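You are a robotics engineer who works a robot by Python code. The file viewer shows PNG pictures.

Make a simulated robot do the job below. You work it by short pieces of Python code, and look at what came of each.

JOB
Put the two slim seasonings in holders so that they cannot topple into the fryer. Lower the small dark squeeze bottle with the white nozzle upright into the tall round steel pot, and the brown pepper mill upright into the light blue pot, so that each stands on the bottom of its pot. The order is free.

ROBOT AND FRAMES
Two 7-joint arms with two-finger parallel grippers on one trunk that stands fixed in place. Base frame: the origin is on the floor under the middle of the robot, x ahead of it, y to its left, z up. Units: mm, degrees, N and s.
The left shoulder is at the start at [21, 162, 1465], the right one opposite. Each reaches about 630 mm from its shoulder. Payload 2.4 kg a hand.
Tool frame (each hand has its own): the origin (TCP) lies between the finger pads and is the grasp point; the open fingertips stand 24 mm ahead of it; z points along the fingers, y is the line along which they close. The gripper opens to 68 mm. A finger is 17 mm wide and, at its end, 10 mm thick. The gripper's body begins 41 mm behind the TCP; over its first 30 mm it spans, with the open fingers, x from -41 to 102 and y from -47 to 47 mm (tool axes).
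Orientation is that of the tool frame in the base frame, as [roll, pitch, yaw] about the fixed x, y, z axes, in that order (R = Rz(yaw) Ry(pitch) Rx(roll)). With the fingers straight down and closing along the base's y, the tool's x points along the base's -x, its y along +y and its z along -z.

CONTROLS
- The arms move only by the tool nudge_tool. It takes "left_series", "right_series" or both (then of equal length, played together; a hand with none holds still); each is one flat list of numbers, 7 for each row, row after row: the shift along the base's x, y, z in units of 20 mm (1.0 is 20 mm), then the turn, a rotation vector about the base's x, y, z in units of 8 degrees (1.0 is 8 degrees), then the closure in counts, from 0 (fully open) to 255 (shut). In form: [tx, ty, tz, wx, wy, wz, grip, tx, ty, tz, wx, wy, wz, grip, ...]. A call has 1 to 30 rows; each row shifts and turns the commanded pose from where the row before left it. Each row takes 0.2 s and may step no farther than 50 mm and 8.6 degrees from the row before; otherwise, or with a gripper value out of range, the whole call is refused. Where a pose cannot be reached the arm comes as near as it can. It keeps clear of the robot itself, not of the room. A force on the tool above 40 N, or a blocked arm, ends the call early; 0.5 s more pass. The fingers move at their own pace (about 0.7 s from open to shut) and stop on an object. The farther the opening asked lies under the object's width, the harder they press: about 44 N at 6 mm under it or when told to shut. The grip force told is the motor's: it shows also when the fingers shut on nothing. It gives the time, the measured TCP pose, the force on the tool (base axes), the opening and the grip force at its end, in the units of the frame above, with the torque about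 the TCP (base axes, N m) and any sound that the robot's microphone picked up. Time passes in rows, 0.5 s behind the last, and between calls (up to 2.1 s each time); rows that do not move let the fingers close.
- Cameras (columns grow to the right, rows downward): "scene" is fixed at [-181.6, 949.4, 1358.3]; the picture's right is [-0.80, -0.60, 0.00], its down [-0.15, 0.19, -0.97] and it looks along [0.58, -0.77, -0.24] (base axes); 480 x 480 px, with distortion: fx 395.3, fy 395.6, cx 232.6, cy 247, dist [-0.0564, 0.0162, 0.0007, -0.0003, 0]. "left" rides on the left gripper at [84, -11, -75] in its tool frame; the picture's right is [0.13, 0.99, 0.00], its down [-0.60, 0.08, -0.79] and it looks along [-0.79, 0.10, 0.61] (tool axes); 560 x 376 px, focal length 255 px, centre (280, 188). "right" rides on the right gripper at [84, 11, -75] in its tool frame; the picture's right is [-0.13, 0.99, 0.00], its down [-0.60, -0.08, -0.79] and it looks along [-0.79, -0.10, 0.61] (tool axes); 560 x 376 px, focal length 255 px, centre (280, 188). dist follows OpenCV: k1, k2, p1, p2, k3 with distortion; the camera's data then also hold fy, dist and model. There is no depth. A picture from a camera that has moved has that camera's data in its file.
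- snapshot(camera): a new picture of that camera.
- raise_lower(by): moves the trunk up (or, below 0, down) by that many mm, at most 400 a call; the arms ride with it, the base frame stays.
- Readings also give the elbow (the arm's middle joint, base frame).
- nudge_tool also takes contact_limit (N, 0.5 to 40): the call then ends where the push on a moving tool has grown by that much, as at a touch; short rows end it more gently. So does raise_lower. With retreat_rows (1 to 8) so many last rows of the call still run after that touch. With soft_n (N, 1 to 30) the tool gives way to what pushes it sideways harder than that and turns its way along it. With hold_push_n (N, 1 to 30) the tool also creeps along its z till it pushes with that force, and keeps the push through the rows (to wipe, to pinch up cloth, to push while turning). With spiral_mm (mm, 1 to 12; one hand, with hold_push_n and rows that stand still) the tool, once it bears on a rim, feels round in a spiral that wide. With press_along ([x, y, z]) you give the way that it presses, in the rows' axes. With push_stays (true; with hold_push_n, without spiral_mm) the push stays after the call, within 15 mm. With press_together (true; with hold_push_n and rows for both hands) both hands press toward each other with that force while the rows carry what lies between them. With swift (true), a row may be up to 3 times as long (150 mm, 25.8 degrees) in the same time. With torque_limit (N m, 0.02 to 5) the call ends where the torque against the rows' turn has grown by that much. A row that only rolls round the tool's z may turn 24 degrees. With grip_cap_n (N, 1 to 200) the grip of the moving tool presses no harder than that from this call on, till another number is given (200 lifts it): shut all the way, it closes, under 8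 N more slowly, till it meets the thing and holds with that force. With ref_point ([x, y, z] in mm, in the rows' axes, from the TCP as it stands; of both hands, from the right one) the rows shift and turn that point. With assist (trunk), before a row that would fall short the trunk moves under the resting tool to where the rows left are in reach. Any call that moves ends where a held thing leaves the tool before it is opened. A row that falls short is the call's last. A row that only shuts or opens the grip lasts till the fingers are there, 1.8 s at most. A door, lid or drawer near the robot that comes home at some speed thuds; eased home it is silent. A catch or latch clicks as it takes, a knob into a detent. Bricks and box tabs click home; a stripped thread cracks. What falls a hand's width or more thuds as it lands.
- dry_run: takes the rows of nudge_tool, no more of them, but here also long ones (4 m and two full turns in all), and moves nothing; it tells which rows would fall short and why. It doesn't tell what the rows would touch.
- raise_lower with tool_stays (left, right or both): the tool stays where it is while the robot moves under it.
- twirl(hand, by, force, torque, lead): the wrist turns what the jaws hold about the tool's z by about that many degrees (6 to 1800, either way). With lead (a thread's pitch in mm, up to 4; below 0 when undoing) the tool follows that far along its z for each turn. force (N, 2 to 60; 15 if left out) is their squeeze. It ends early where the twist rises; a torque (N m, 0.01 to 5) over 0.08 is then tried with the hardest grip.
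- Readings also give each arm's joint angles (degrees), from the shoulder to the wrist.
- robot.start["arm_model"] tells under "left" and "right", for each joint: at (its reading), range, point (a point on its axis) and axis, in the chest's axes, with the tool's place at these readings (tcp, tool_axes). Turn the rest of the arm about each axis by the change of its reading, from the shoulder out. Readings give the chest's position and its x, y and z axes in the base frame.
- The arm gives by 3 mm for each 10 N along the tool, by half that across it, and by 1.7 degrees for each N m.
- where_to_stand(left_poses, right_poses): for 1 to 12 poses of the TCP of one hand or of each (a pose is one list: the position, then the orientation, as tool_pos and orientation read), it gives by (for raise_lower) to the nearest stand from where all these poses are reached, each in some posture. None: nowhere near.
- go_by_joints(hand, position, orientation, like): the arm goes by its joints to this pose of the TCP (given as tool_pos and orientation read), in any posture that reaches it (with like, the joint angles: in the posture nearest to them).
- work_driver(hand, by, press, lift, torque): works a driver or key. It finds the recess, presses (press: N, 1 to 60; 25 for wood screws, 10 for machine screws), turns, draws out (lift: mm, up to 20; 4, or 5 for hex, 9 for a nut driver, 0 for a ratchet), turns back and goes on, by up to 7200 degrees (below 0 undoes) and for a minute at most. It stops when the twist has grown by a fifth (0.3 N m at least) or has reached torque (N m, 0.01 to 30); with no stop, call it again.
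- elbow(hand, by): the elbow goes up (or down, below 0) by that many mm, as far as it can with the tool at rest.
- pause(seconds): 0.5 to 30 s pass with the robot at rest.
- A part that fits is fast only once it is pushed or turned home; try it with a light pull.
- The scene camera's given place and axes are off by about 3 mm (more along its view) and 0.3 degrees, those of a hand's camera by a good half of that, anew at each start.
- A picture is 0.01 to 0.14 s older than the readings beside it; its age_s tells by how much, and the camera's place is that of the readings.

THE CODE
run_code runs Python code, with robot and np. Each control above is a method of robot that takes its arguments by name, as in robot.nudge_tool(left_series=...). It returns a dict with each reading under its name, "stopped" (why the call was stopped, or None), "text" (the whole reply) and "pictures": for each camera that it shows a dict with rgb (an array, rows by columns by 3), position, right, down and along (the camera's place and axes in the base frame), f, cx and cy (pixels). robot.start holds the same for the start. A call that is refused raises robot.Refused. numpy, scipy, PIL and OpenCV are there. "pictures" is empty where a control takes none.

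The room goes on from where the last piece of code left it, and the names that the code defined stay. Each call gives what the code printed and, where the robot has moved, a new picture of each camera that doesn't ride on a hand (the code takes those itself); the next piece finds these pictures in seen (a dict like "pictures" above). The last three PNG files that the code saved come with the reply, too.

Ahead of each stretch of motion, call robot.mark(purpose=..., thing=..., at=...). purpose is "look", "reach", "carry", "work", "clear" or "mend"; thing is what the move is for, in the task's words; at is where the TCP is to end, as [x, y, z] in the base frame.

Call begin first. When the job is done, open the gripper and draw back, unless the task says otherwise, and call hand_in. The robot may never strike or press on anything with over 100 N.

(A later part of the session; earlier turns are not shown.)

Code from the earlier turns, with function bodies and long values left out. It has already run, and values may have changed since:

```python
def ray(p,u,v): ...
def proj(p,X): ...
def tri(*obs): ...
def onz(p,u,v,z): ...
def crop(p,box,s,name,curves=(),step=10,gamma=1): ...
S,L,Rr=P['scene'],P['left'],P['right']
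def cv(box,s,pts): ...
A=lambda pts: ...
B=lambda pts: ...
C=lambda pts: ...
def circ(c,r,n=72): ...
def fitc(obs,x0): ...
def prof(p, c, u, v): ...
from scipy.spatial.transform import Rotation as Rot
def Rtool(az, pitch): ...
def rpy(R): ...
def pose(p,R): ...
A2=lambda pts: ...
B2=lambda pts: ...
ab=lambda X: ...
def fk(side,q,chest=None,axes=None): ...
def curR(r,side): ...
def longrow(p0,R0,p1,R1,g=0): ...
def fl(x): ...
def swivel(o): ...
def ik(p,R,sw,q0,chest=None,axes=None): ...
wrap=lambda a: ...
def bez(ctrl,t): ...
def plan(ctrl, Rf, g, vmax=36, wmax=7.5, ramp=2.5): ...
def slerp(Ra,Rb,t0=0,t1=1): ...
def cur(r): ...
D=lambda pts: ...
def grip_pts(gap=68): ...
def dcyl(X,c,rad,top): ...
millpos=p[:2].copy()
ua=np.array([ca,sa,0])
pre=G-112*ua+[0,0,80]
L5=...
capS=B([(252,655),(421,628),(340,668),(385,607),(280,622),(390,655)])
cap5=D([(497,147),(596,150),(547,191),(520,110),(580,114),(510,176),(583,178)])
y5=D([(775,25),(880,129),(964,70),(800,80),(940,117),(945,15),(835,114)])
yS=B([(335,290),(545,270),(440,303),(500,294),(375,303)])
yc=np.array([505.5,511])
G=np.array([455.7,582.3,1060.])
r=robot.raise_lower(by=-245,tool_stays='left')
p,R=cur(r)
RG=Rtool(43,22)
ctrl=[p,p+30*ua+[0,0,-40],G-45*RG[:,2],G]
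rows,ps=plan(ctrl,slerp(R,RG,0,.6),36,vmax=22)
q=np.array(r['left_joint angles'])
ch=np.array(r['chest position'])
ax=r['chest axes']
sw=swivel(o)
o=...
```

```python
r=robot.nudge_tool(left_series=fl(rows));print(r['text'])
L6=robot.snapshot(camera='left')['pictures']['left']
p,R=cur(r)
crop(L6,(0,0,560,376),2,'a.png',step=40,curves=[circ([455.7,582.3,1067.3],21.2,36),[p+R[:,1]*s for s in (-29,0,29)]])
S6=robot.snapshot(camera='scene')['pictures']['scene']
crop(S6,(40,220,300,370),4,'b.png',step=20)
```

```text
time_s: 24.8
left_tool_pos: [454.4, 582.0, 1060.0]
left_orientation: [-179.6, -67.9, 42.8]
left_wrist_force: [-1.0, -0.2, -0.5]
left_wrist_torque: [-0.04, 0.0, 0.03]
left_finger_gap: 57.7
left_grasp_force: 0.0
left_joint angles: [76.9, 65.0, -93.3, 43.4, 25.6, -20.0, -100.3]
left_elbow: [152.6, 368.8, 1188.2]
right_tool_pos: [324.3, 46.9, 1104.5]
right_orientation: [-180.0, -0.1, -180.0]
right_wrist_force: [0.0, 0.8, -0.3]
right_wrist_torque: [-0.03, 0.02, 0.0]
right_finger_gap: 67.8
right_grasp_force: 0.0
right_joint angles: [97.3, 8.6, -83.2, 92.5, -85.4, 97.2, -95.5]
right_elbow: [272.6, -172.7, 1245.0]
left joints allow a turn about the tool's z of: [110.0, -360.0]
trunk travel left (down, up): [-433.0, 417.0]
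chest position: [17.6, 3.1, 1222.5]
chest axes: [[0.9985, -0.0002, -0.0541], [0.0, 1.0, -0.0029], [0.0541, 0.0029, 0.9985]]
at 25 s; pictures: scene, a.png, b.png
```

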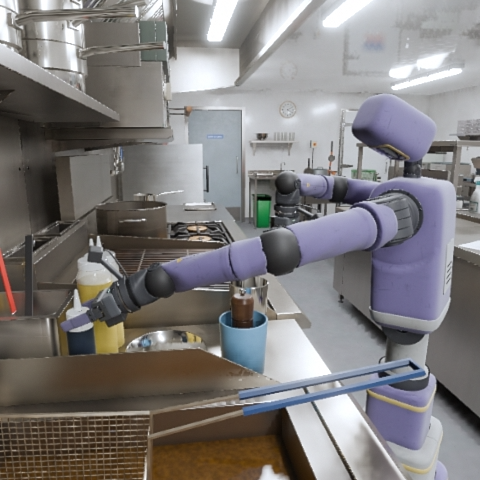

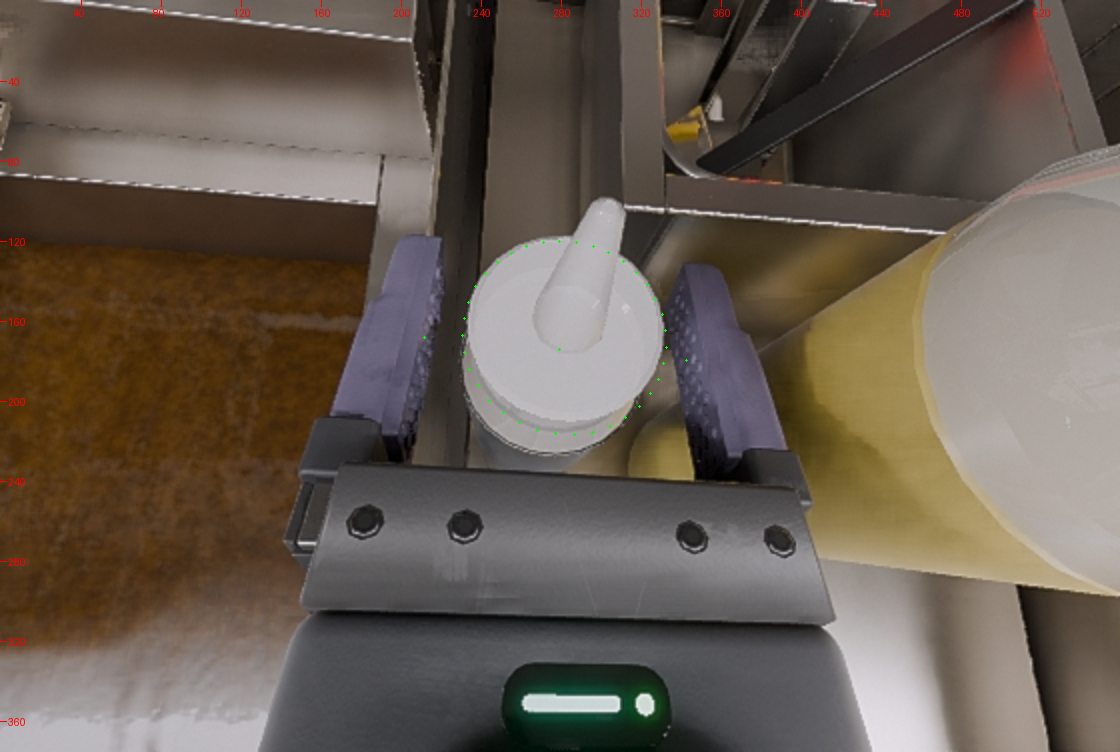

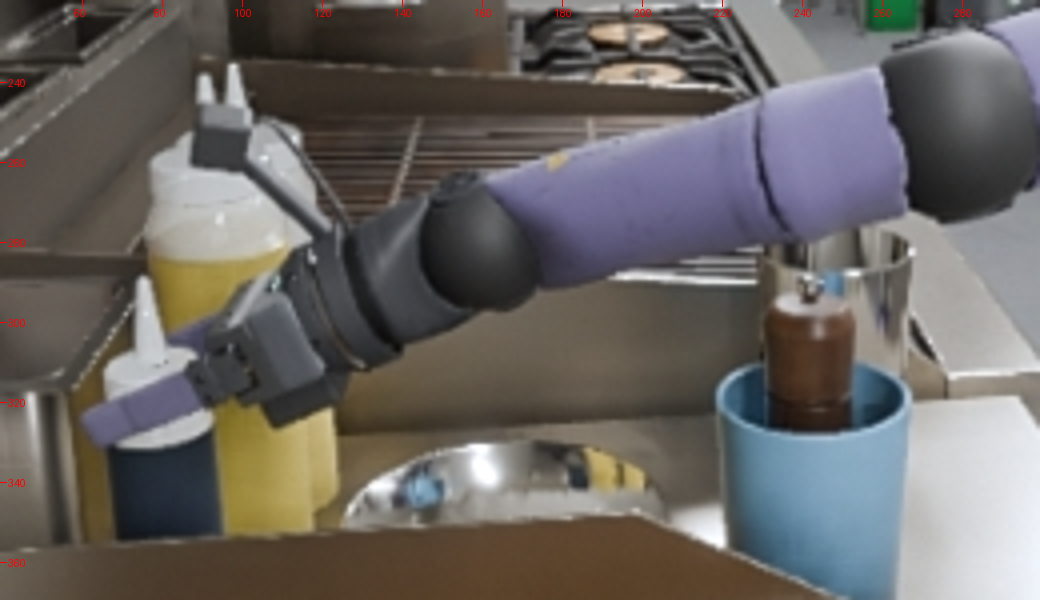

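```python
r=robot.nudge_tool(left_series=fl([[0]*6+[255]]),grip_cap_n=28);print(r['text'])
L7=robot.snapshot(camera='left')['pictures']['left']
pgb,Rgb=cur(r)
crop(L7,(0,0,560,376),2,'a.png',step=40)
```

```text
time_s: 26.0
left_tool_pos: [454.9, 581.7, 1059.6]
left_orientation: [-179.6, -68.3, 42.9]
left_wrist_force: [-1.1, 0.5, 0.7]
left_mean force: [-0.38, 0.11, 0.7]
left_wrist_torque: [0.04, -0.05, 0.01]
left_finger_gap: 48.8
left_grasp_force: 25.1
left_joint angles: [76.4, 64.7, -92.7, 43.0, 24.1, -19.8, -99.1]
left_elbow: [152.2, 366.1, 1184.8]
right_tool_pos: [324.4, 46.8, 1104.5]
right_orientation: [-180.0, -0.1, -180.0]
right_wrist_force: [-0.7, -0.9, 0.1]
right_mean force: [0.07, 0.09, 0.11]
right_wrist_torque: [0.01, -0.02, 0.0]
right_finger_gap: 67.8
right_grasp_force: 0.1
right_joint angles: [97.2, 8.5, -83.2, 92.4, -85.4, 97.2, -95.6]
right_elbow: [272.6, -172.7, 1245.0]
left joints allow a turn about the tool's z of: [110.0, -360.0]
trunk travel left (down, up): [-433.0, 417.0]
chest position: [17.4, 2.9, 1222.5]
chest axes: [[0.9985, -0.0001, -0.0539], [-0.0001, 1.0, -0.0028], [0.0539, 0.0028, 0.9985]]
at 26 s; pictures: scene, a.png
```

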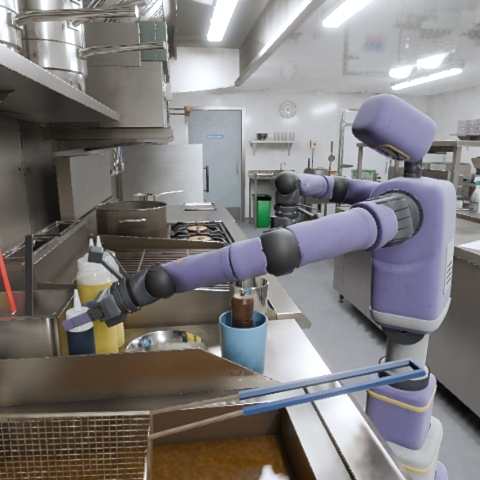

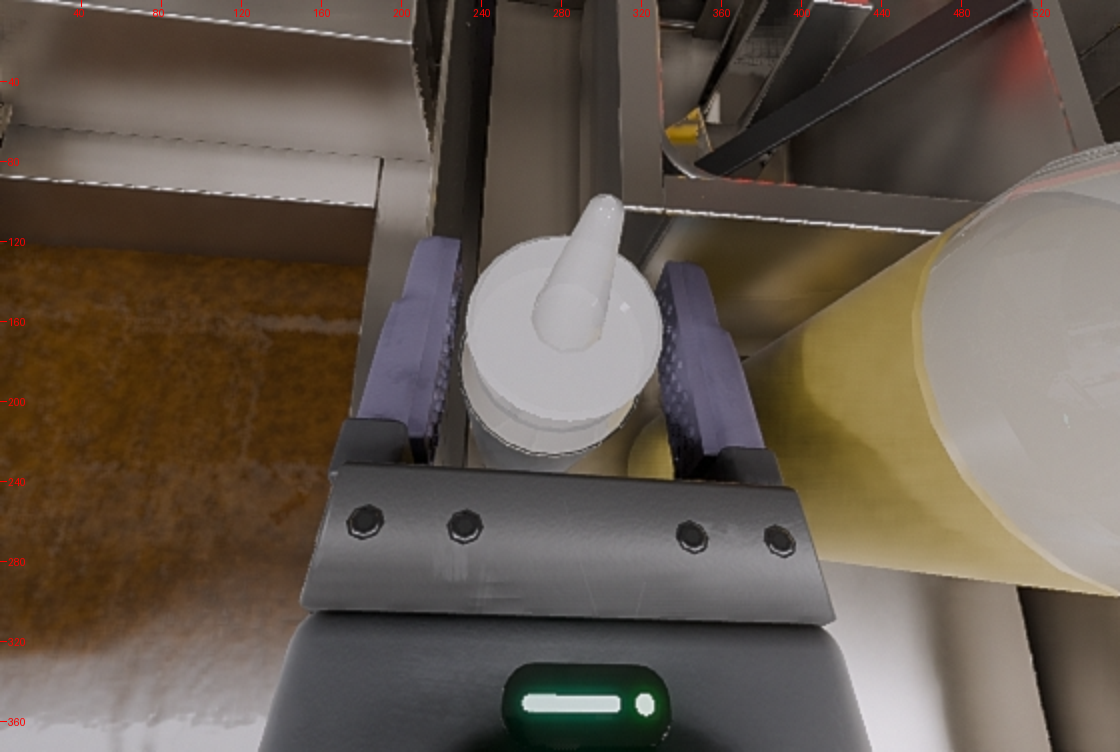

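```python
p,R=cur(r)
G2=np.array([456.3,582.9,1051.5]);dl=(G2-p)/20
robot.mark(purpose='mend',thing='small dark squeeze bottle',at=fl(G2))
r=robot.nudge_tool(left_series=fl([[0]*6+[40],list(dl/2)+[0,0,0,40],list(dl/2)+[0,0,0,40],[0]*6+[255]]),grip_cap_n=28);print(r['text'])
L7=robot.snapshot(camera='left')['pictures']['left']
pgb,Rgb=cur(r)
crop(L7,(0,0,560,376),2,'a.png',step=40)
S7=robot.snapshot(camera='scene')['pictures']['scene']
crop(S7,(40,220,200,370),6,'b.png',step=20)
```

```text
time_s: 28.3
left_tool_pos: [457.1, 583.6, 1052.1]
left_orientation: [-179.4, -68.0, 42.7]
left_wrist_force: [-1.6, 0.7, 1.0]
left_wrist_torque: [0.04, -0.02, 0.0]
left_finger_gap: 48.8
left_grasp_force: 25.3
left_joint angles: [75.2, 62.3, -93.1, 38.5, 25.1, -17.5, -99.3]
left_elbow: [160.3, 361.6, 1180.3]
right_tool_pos: [324.4, 46.7, 1104.4]
right_orientation: [-180.0, -0.1, -180.0]
right_wrist_force: [-1.0, 0.7, -0.5]
right_wrist_torque: [-0.02, -0.01, 0.03]
right_finger_gap: 67.8
right_grasp_force: 0.0
right_joint angles: [97.2, 8.5, -83.2, 92.3, -85.4, 97.2, -95.6]
right_elbow: [272.6, -172.7, 1245.0]
left joints allow a turn about the tool's z of: [120.0, -360.0]
trunk travel left (down, up): [-433.0, 417.0]
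chest position: [17.2, 2.7, 1222.5]
chest axes: [[0.9986, 0.0, -0.0538], [-0.0001, 1.0, -0.0026], [0.0538, 0.0026, 0.9985]]
at 28 s; pictures: scene, a.png, b.png
```

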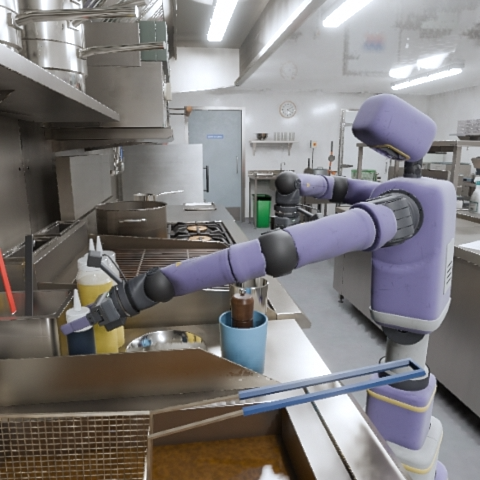

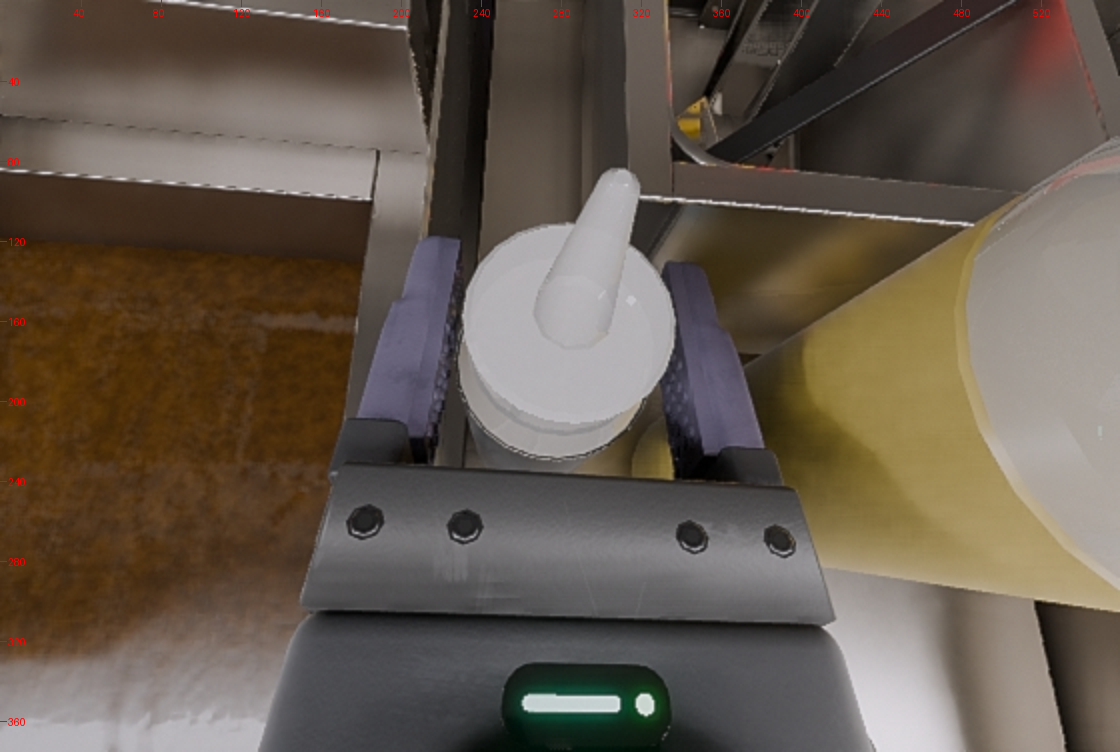

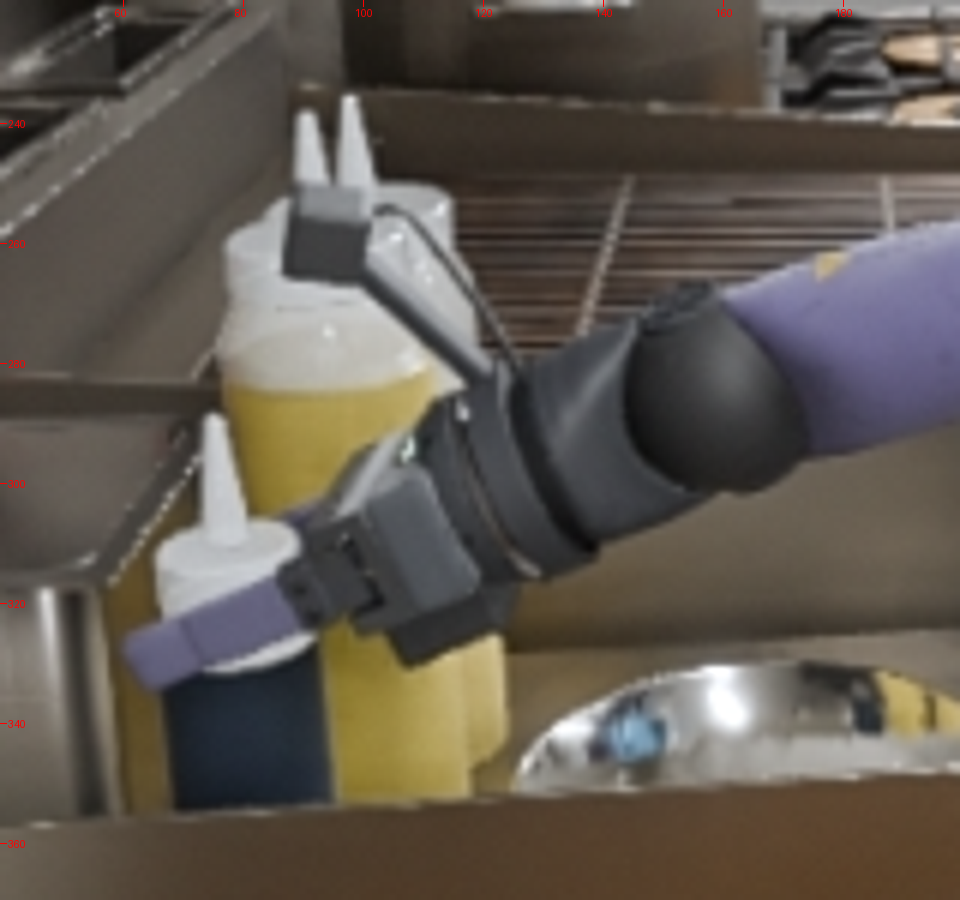

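```python
robot.mark(purpose='carry',thing='small dark squeeze bottle',at=[355,171,1056])
r=robot.raise_lower(by=165);print(r['text'])
L8=robot.snapshot(camera='left')['pictures']['left']
crop(L8,(0,0,560,376),2,'a.png',step=40)
```

```text
time_s: 30.9
left_tool_pos: [458.0, 586.2, 1214.8]
left_orientation: [-179.6, -68.0, 43.0]
left_wrist_force: [-0.7, -0.4, -2.8]
left_wrist_torque: [0.03, 0.0, 0.01]
left_finger_gap: 48.8
left_grasp_force: 25.3
left_joint angles: [70.8, 57.6, -84.9, 30.0, 32.9, -15.4, -113.4]
left_elbow: [166.0, 349.3, 1336.5]
right_tool_pos: [323.4, 46.4, 1271.1]
right_orientation: [-180.0, -0.1, -180.0]
right_wrist_force: [-0.4, -0.3, 0.0]
right_wrist_torque: [0.02, 0.0, -0.04]
right_finger_gap: 67.8
right_grasp_force: 0.1
right_joint angles: [94.8, 8.2, -82.6, 89.9, -86.0, 97.9, -97.7]
right_elbow: [260.5, -174.0, 1408.7]
trunk travel left (down, up): [-598.0, 252.0]
chest position: [9.7, 4.5, 1385.4]
chest axes: [[0.9999, -0.0001, -0.0164], [0.0, 1.0, -0.0033], [0.0164, 0.0033, 0.9999]]
at 31 s; pictures: scene, a.png
```

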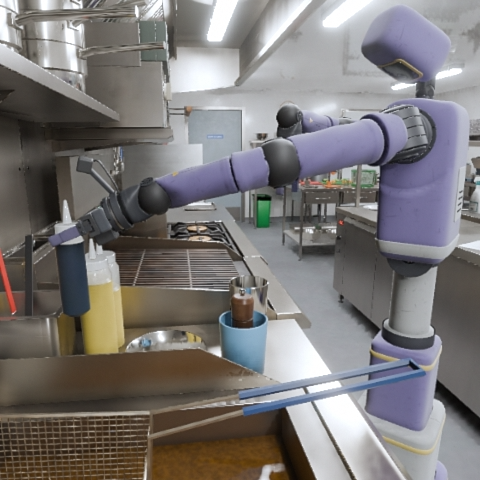

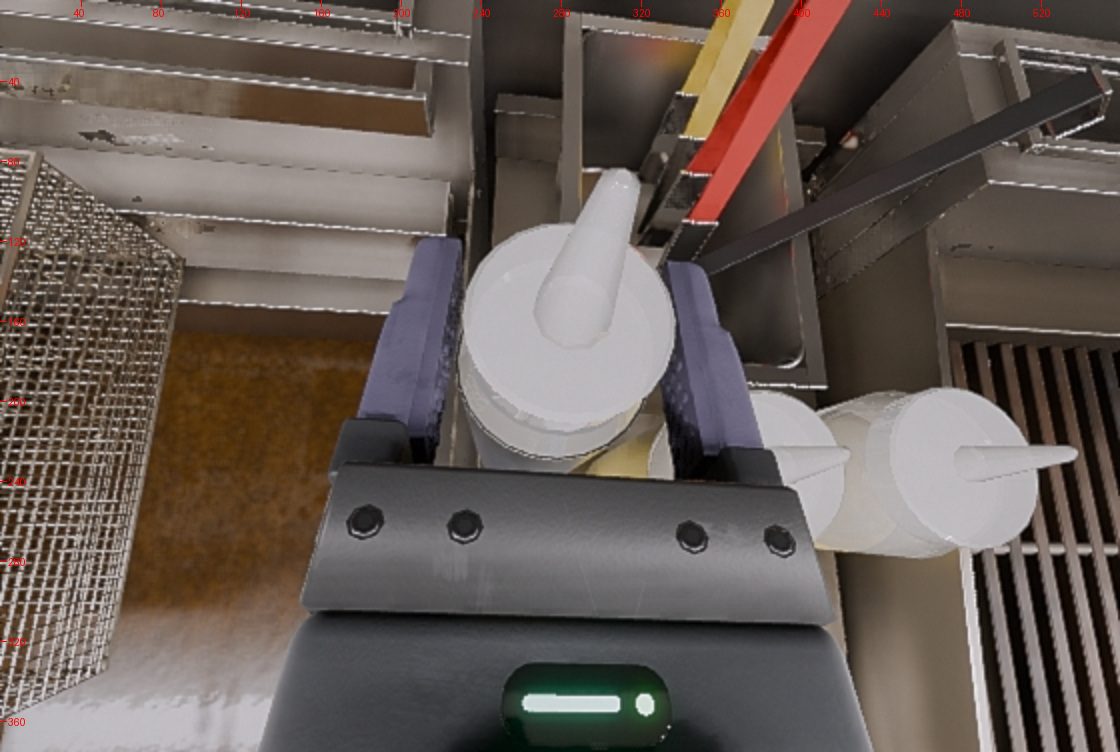

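```python
y2,e=tri((L8,*D([(1072,453)])[0]),(S,*B([(478,112)])[0]));y1,e1=tri((L8,*D([(845,454)])[0]),(S,*B([(429,130)])[0]));print(y1,e1,y2,e)
p,R=cur(r)
RP=Rot.from_euler('z',-68,degrees=True).as_matrix()@Rgb
steel=np.array([359.5,168.5]);dirp=np.array([np.cos(np.radians(-25)),np.sin(np.radians(-25))])
tgt=np.r_[steel-5*dirp,1207]
ctrl=[p,p-130*ua,np.array([385,400,1215]),np.array([385,260,1215]),tgt]
rows,ps=plan(ctrl,slerp(R,RP,.15,1),255,vmax=32,ramp=3)
Wr=grip_pts()*[1,-1,1]@curR(r,'right').T+r['right_tool_pos']
from scipy.spatial.distance import cdist
for X,Rm in ps:
    W=np.vstack([grip_pts(49)@Rm.T+X]+[circ(X+[0,0,z],25,24) for z in (-152,-100,-50,0,14)]+[X+[0,0,60]])
    print(X.round(),'mill',round(dcyl(W,millpos,24,1090)),'y1',round(min(dcyl(W,y1[:2],33,1143),dcyl(W,y1[:2],7,1190))),'y2',round(dcyl(W,y2[:2],33,1190)),'right hand',round(cdist(W,Wr).min()))
rows2,_=plan([tgt,tgt-[0,0,155]],slerp(RP,RP),255,vmax=30)
print(robot.dry_run(left_series=fl(rows+rows2))['text'])
```

```text
[ 506.6  509.4 1185.5] [0.9, 0.9] [ 576.5  446.6 1170.5] [1.0, 1.0]
[ 458.  586. 1215.] mill 188 y1 33 y2 109 right hand 340
[ 452.  580. 1215.] mill 184 y1 32 y2 111 right hand 334
[ 440.  567. 1215.] mill 176 y1 30 y2 111 right hand 321
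[ 423.  544. 1215.] mill 164 y1 33 y2 108 right hand 298
[ 409.  518. 1215.] mill 154 y1 40 y2 107 right hand 278
[ 399.  492. 1215.] mill 142 y1 51 y2 107 right hand 264
[ 392.  465. 1215.] mill 133 y1 65 y2 113 right hand 249
[ 388.  438. 1215.] mill 113 y1 81 y2 122 right hand 237
[ 384.  410. 1215.] mill 95 y1 100 y2 137 right hand 225
[ 382.  382. 1214.] mill 82 y1 120 y2 147 right hand 214
[ 381.  353. 1214.] mill 75 y1 140 y2 153 right hand 198
[ 379.  325. 1214.] mill 74 y1 160 y2 162 right hand 179
[ 377.  297. 1213.] mill 79 y1 182 y2 175 right hand 157
[ 374.  268. 1212.] mill 89 y1 206 y2 193 right hand 131
[ 371.  240. 1211.] mill 103 y1 233 y2 214 right hand 105
[ 366.  213. 1210.] mill 120 y1 260 y2 237 right hand 80
[ 361.  190. 1209.] mill 126 y1 284 y2 260 right hand 60
[ 357.  176. 1207.] mill 130 y1 294 y2 274 right hand 48
[ 355.  171. 1207.] mill 131 y1 298 y2 279 right hand 44
every row is in reach
at 31 s; pictures: scene
```

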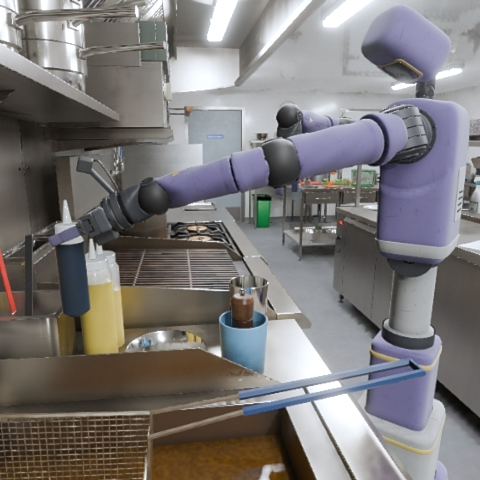

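```python
robot.mark(purpose='carry',thing='small dark squeeze bottle',at=[355,171,1056])
r=robot.nudge_tool(left_series=fl(rows));print(r['text'])
p,R=cur(r)
L9=robot.snapshot(camera='left')['pictures']['left']
R9=robot.snapshot(camera='right')['pictures']['right']
S9=robot.snapshot(camera='scene')['pictures']['scene']
cs=[circ([359.5,168.5,1031.5],48.9),circ(p+[-1.5,.5,-151],24.5,36)]
crop(L9,(0,0,560,376),2,'a.png',step=40,curves=cs)
crop(R9,(0,0,560,376),2,'b.png',step=40,curves=cs)
crop(S9,(180,150,320,350),5,'c.png',curves=cs)
```

```text
time_s: 35.5
left_tool_pos: [353.8, 168.7, 1208.4]
left_orientation: [-179.9, -68.1, -25.2]
left_wrist_force: [0.1, 0.2, -3.0]
left_wrist_torque: [0.01, -0.01, -0.01]
left_finger_gap: 48.8
left_grasp_force: 25.5
left_joint angles: [49.0, 80.1, -79.1, 134.1, -11.3, -30.9, -94.9]
left_elbow: [77.1, 396.5, 1345.2]
right_tool_pos: [324.6, 46.3, 1271.0]
right_orientation: [-180.0, -0.1, -180.0]
right_wrist_force: [-0.8, 0.0, -0.4]
right_wrist_torque: [0.01, 0.02, 0.01]
right_finger_gap: 67.8
right_grasp_force: 0.1
right_joint angles: [94.9, 7.8, -82.7, 89.2, -86.0, 97.9, -98.0]
right_elbow: [261.3, -167.6, 1408.4]
left joints allow a turn about the tool's z of: [90.0, -360.0]
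trunk travel left (down, up): [-598.0, 252.0]
chest position: [8.2, 3.0, 1385.6]
chest axes: [[0.9999, 0.0, -0.0154], [0.0, 1.0, -0.002], [0.0154, 0.002, 0.9999]]
at 36 s; pictures: scene, a.png, b.png, c.png
```

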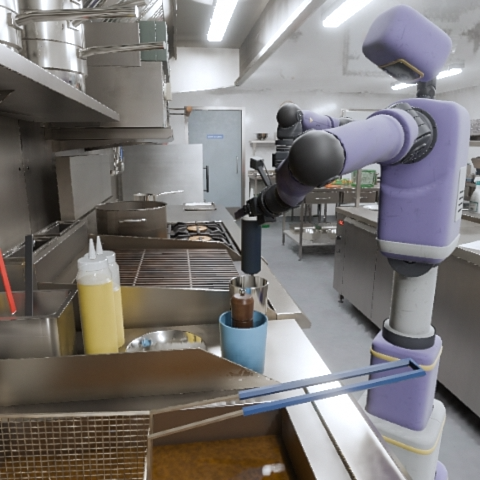

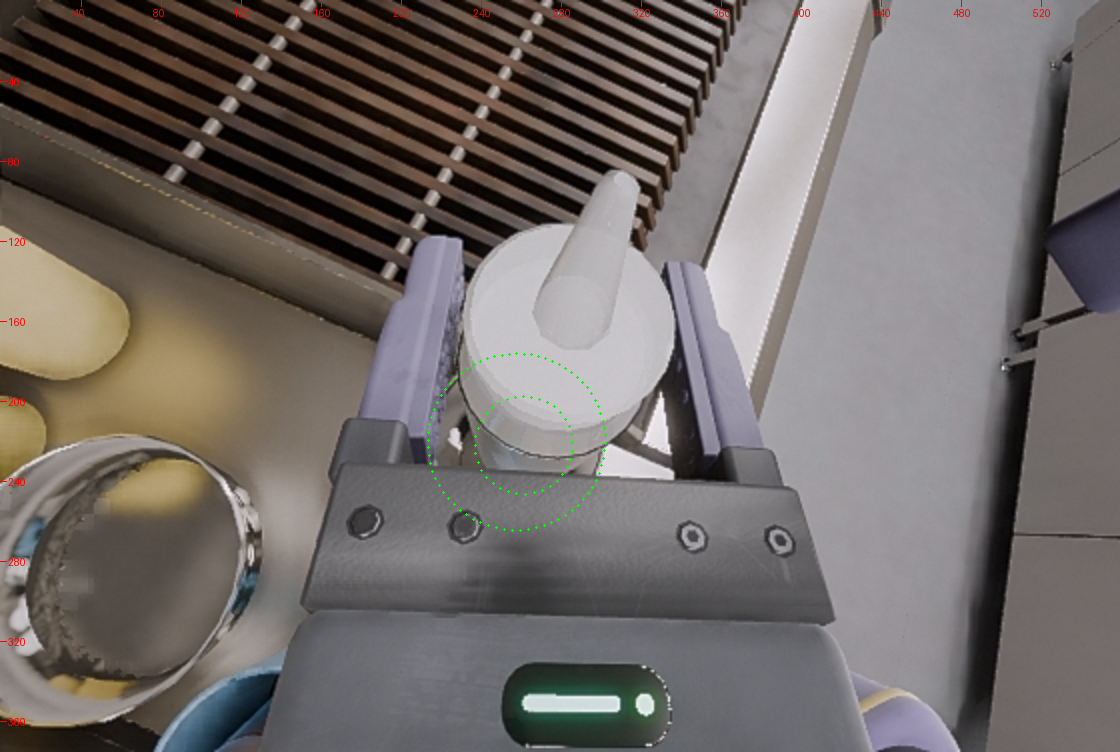

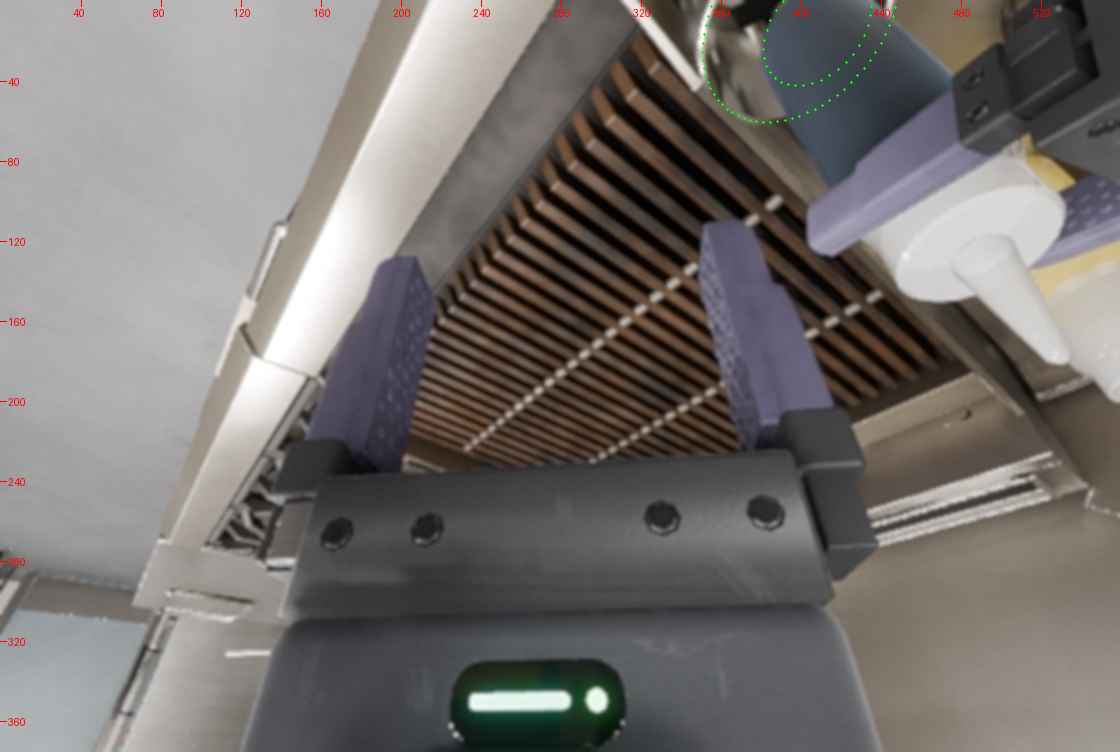

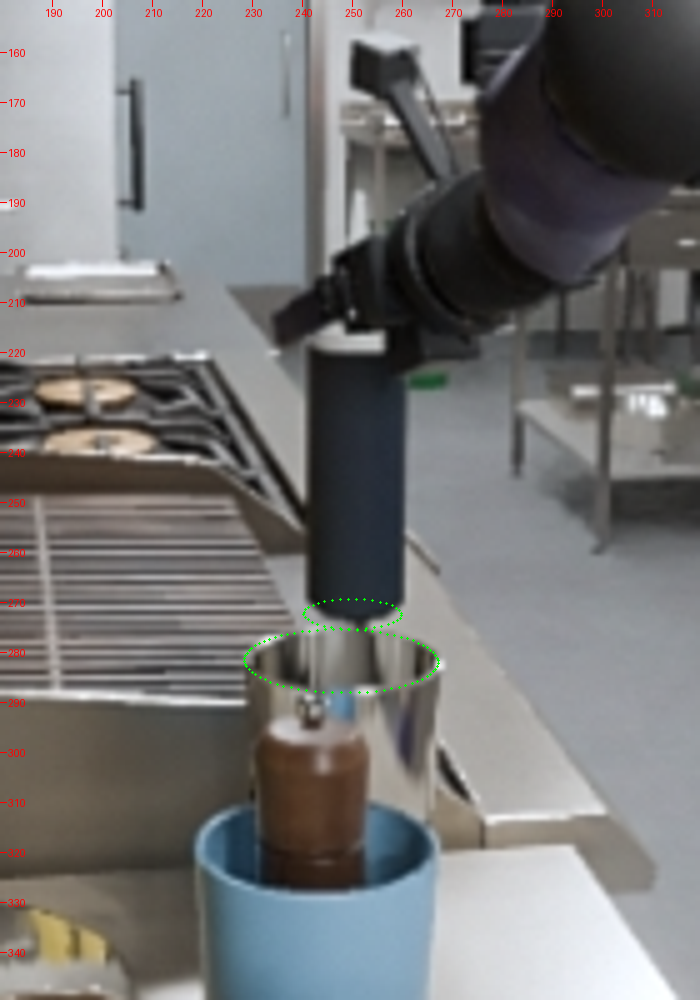

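```python
p,R=cur(r)
tgt=np.array([354.8,170.3,1071.])
rows,ps=plan([p,tgt],slerp(R,RP),255,vmax=26)
robot.mark(purpose='carry',thing='small dark squeeze bottle',at=[355,171,1056])
r=robot.nudge_tool(left_series=fl(rows));print(r['left_tool_pos'],r['left_wrist_force'],r['stopped'])
if r['stopped'] is None and r['left_wrist_force'][2]<0:
    r=robot.nudge_tool(left_series=fl([[0,0,-4/20,0,0,0,255]]*2+[[0,0,-2/20,0,0,0,255]]*7),contact_limit=3.5);print(r['text'])
S10=robot.snapshot(camera='scene')['pictures']['scene']
R10=robot.snapshot(camera='right')['pictures']['right']
L10=robot.snapshot(camera='left')['pictures']['left']
crop(L10,(0,0,560,376),2,'a.png',step=40)
crop(R10,(300,0,560,130),4,'b.png',step=40)
crop(S10,(180,200,320,350),5,'c.png')
```

```text
[355.3, 169.8, 1071.4] [-0.7, 0.4, -3.1] None
time_s: 40.0
left_tool_pos: [354.9, 170.2, 1056.4]
left_orientation: [-179.4, -67.9, -25.1]
left_wrist_force: [0.9, 0.1, -2.6]
left_wrist_torque: [0.0, 0.01, 0.01]
left_finger_gap: 48.8
left_grasp_force: 25.7
left_joint angles: [26.6, 60.0, -77.6, 101.7, -63.4, -27.2, -57.8]
left_elbow: [90.3, 355.9, 1260.4]
right_tool_pos: [324.6, 46.5, 1271.0]
right_orientation: [-180.0, -0.1, -180.0]
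right_wrist_force: [-0.7, 0.4, -0.1]
right_wrist_torque: [0.0, -0.01, -0.01]
right_finger_gap: 67.8
right_grasp_force: 0.0
right_joint angles: [94.9, 7.7, -82.7, 89.2, -86.0, 97.9, -98.0]
right_elbow: [261.3, -167.6, 1408.4]
left joints allow a turn about the tool's z of: [130.0, -360.0]
trunk travel left (down, up): [-598.0, 252.0]
chest position: [8.4, 3.0, 1385.6]
chest axes: [[0.9999, 0.0, -0.0156], [0.0, 1.0, -0.002], [0.0156, 0.002, 0.9999]]
stopped in row 7 (left hand): the force on the tool changed by as much as was asked; the commanded pose now lies on the row's line, as far along as the tool got
at 40 s; pictures: scene, a.png, b.png, c.png
```

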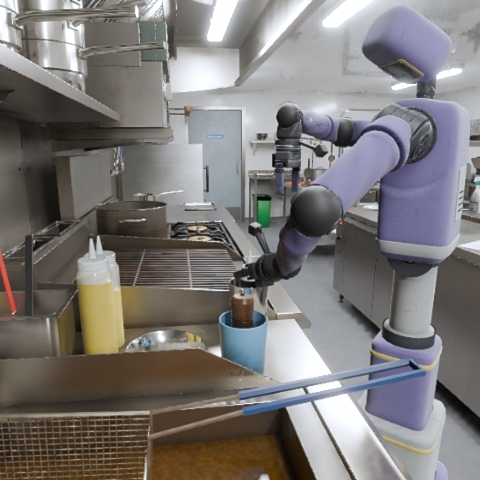

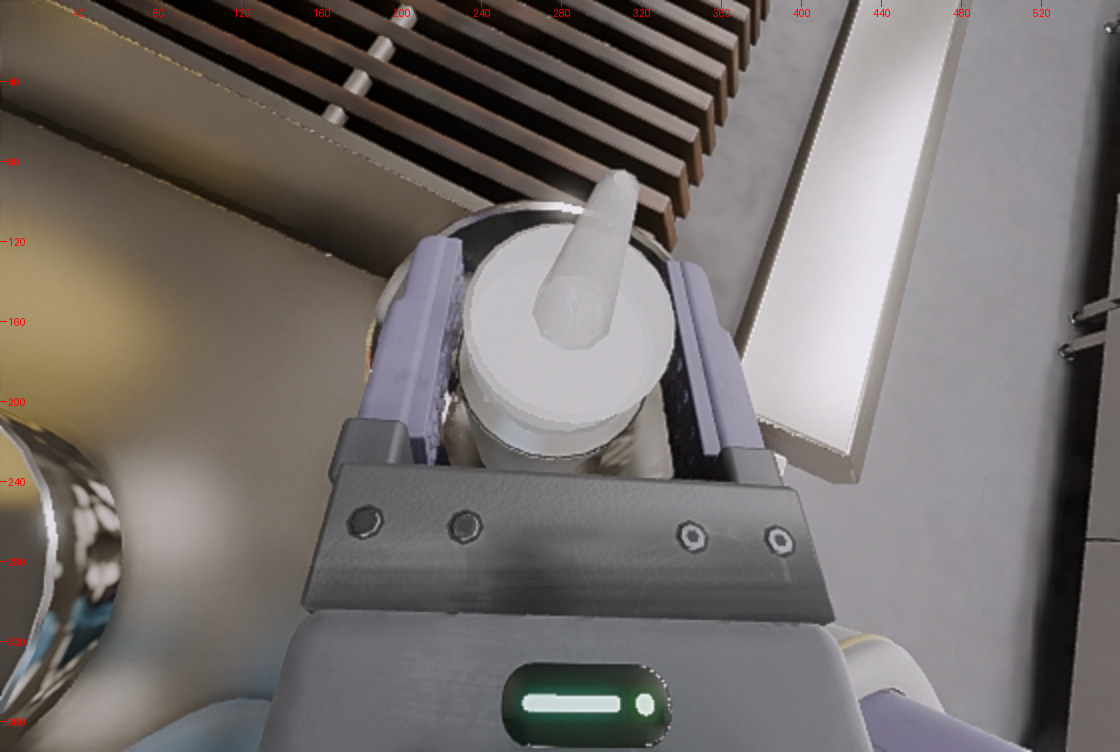

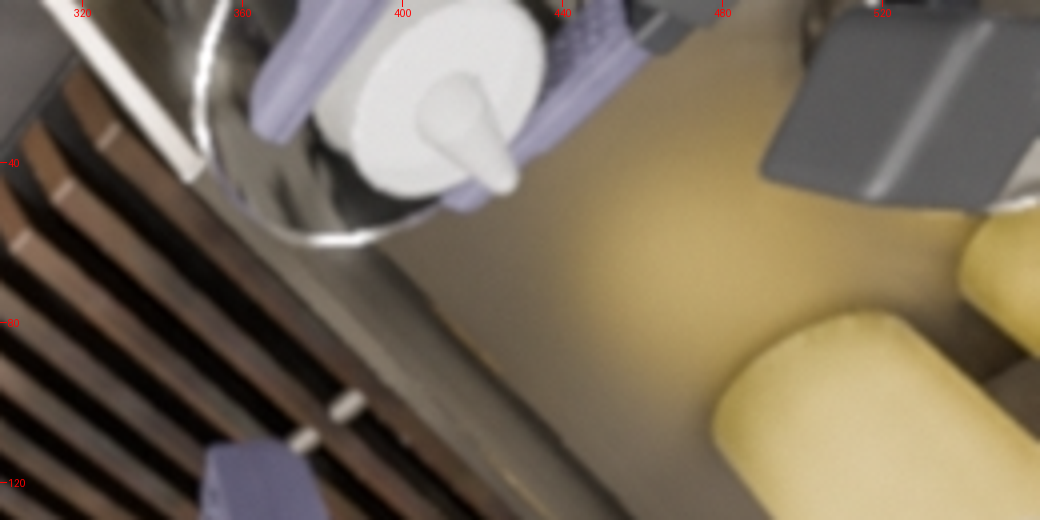

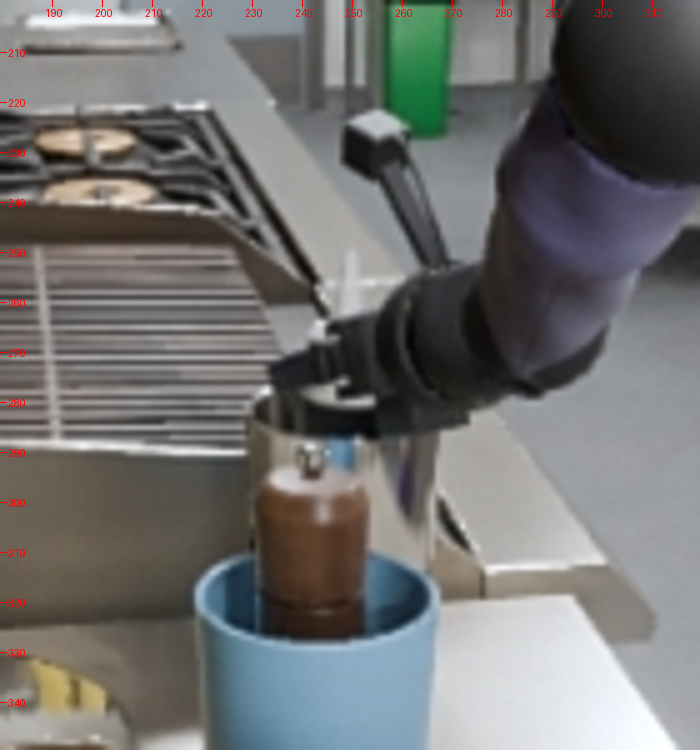

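```python
p,R=cur(r)
p1=p-[0,0,1.0];d3=np.r_[dirp,0]
end=p1-55*d3+[0,0,120]
rows,ps=plan([p1,p1-15*d3+[0,0,60],end],slerp(R,R),0,vmax=28)
allr=[[0,0,-1/20,0,0,0,255],[0]*6+[0]]+rows
d=robot.dry_run(left_series=fl(allr));print(d['text'])
if 'every row' in d['text']:
    robot.mark(purpose='clear',thing='small dark squeeze bottle',at=fl(end))
    r=robot.nudge_tool(left_series=fl(allr));print(r['text'])
    S11=robot.snapshot(camera='scene')['pictures']['scene']
    R11=robot.snapshot(camera='right')['pictures']['right']
    L11=robot.snapshot(camera='left')['pictures']['left']
    cs=[circ([359.5,168.5,1031.5],48.9),circ([254.5,339.8,1020.3],48.9)]
    crop(L11,(0,0,560,376),2,'a.png',step=40,curves=cs)
    crop(R11,(300,0,560,130),4,'b.png',step=40)
    crop(S11,(180,200,320,380),5,'c.png',curves=cs)
```

```text
every row is in reach
time_s: 42.9
left_tool_pos: [304.6, 192.5, 1175.4]
left_orientation: [-179.6, -67.8, -25.2]
left_wrist_force: [0.9, -0.5, 0.3]
left_wrist_torque: [-0.03, 0.01, -0.02]
left_finger_gap: 67.7
left_grasp_force: 0.0
left_joint angles: [31.6, 88.3, -77.4, 136.4, -42.9, -30.9, -70.9]
left_elbow: [42.3, 402.0, 1360.8]
right_tool_pos: [324.4, 46.3, 1271.1]
right_orientation: [-180.0, -0.1, -180.0]
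right_wrist_force: [0.1, 0.1, 0.4]
right_wrist_torque: [0.01, -0.01, 0.02]
right_finger_gap: 67.8
right_grasp_force: 0.2
right_joint angles: [94.8, 7.8, -82.7, 89.0, -86.0, 97.9, -98.2]
right_elbow: [261.3, -167.6, 1408.4]
left joints allow a turn about the tool's z of: [100.0, -240.0]
trunk travel left (down, up): [-598.0, 252.0]
chest position: [7.3, 2.4, 1384.9]
chest axes: [[0.9999, 0.0, -0.0148], [0.0, 1.0, -0.0021], [0.0148, 0.0021, 0.9999]]
at 43 s; pictures: scene, a.png, b.png, c.png
```

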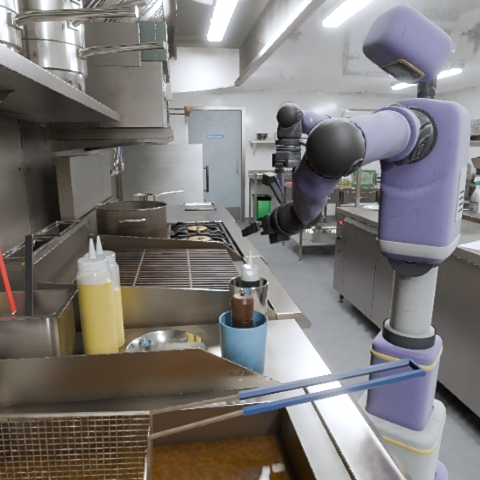

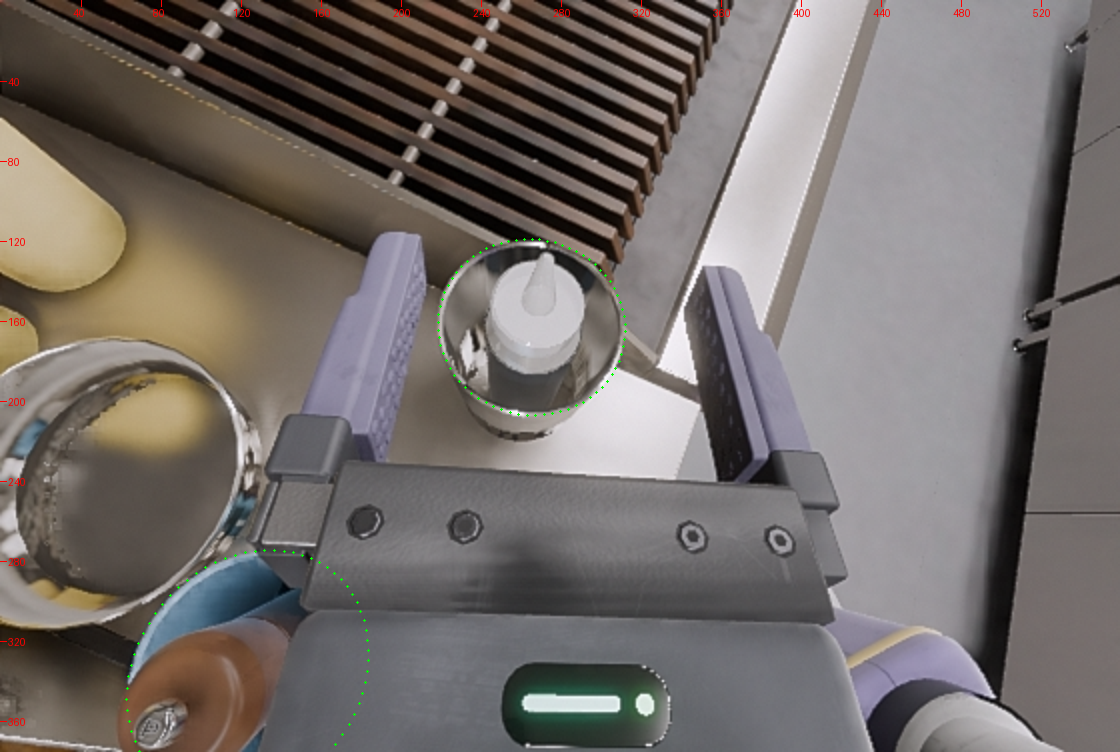

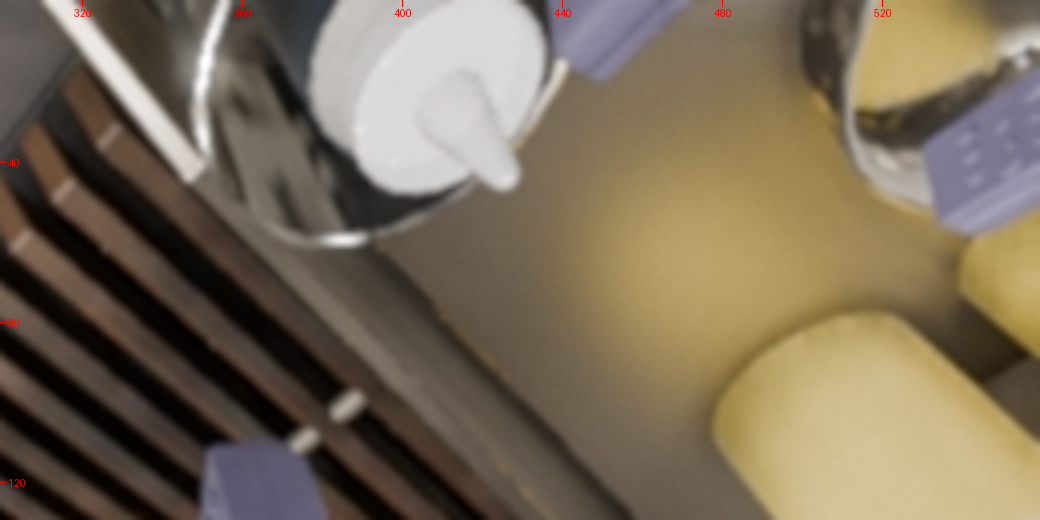

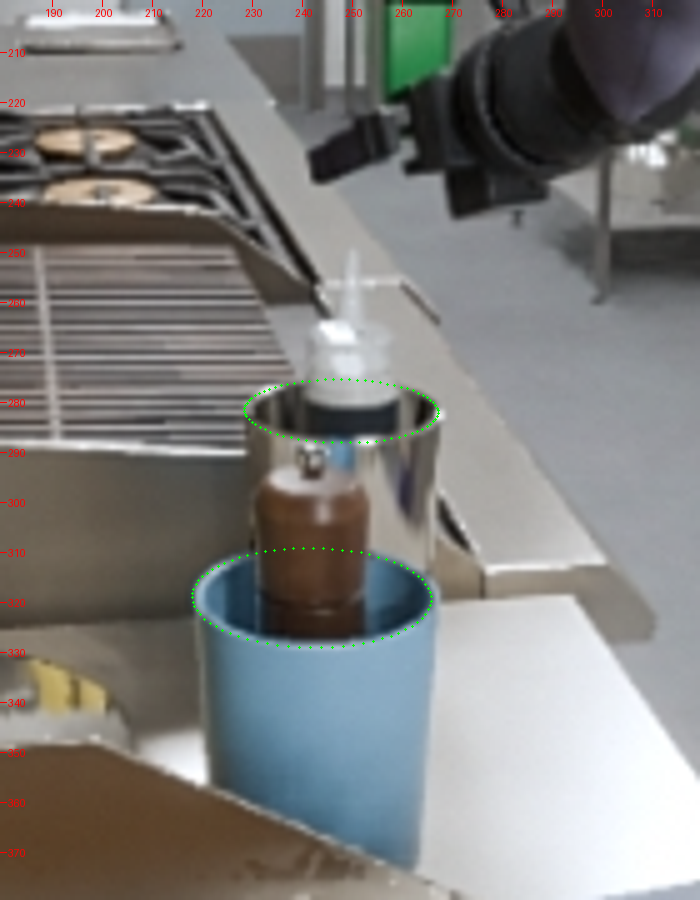

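```python
E=lambda pts:cv((180,200),5,pts)
print('nozzle',tri((S11,*E([(352,251)])[0]),(L11,*D([(546,258)])[0])))
print('cap',tri((S11,*E([(350,322)])[0]),(L11,*D([(539,300)])[0])))
print('knob',tri((S11,*E([(312,460)])[0]),(L11,*D([(160,724)])[0])))
```

```text
nozzle (array([ 352.2,  172. , 1116.4]), [0.5, 0.5])
cap (array([ 352.3,  172.2, 1079.9]), [0.0, 0.0])
knob (array([ 254.3,  341.3, 1079.7]), [0.4, 0.4])
at 43 s; pictures: none, as the robot has not moved
```

Request:
hand_in()

```text
Handed in.
```

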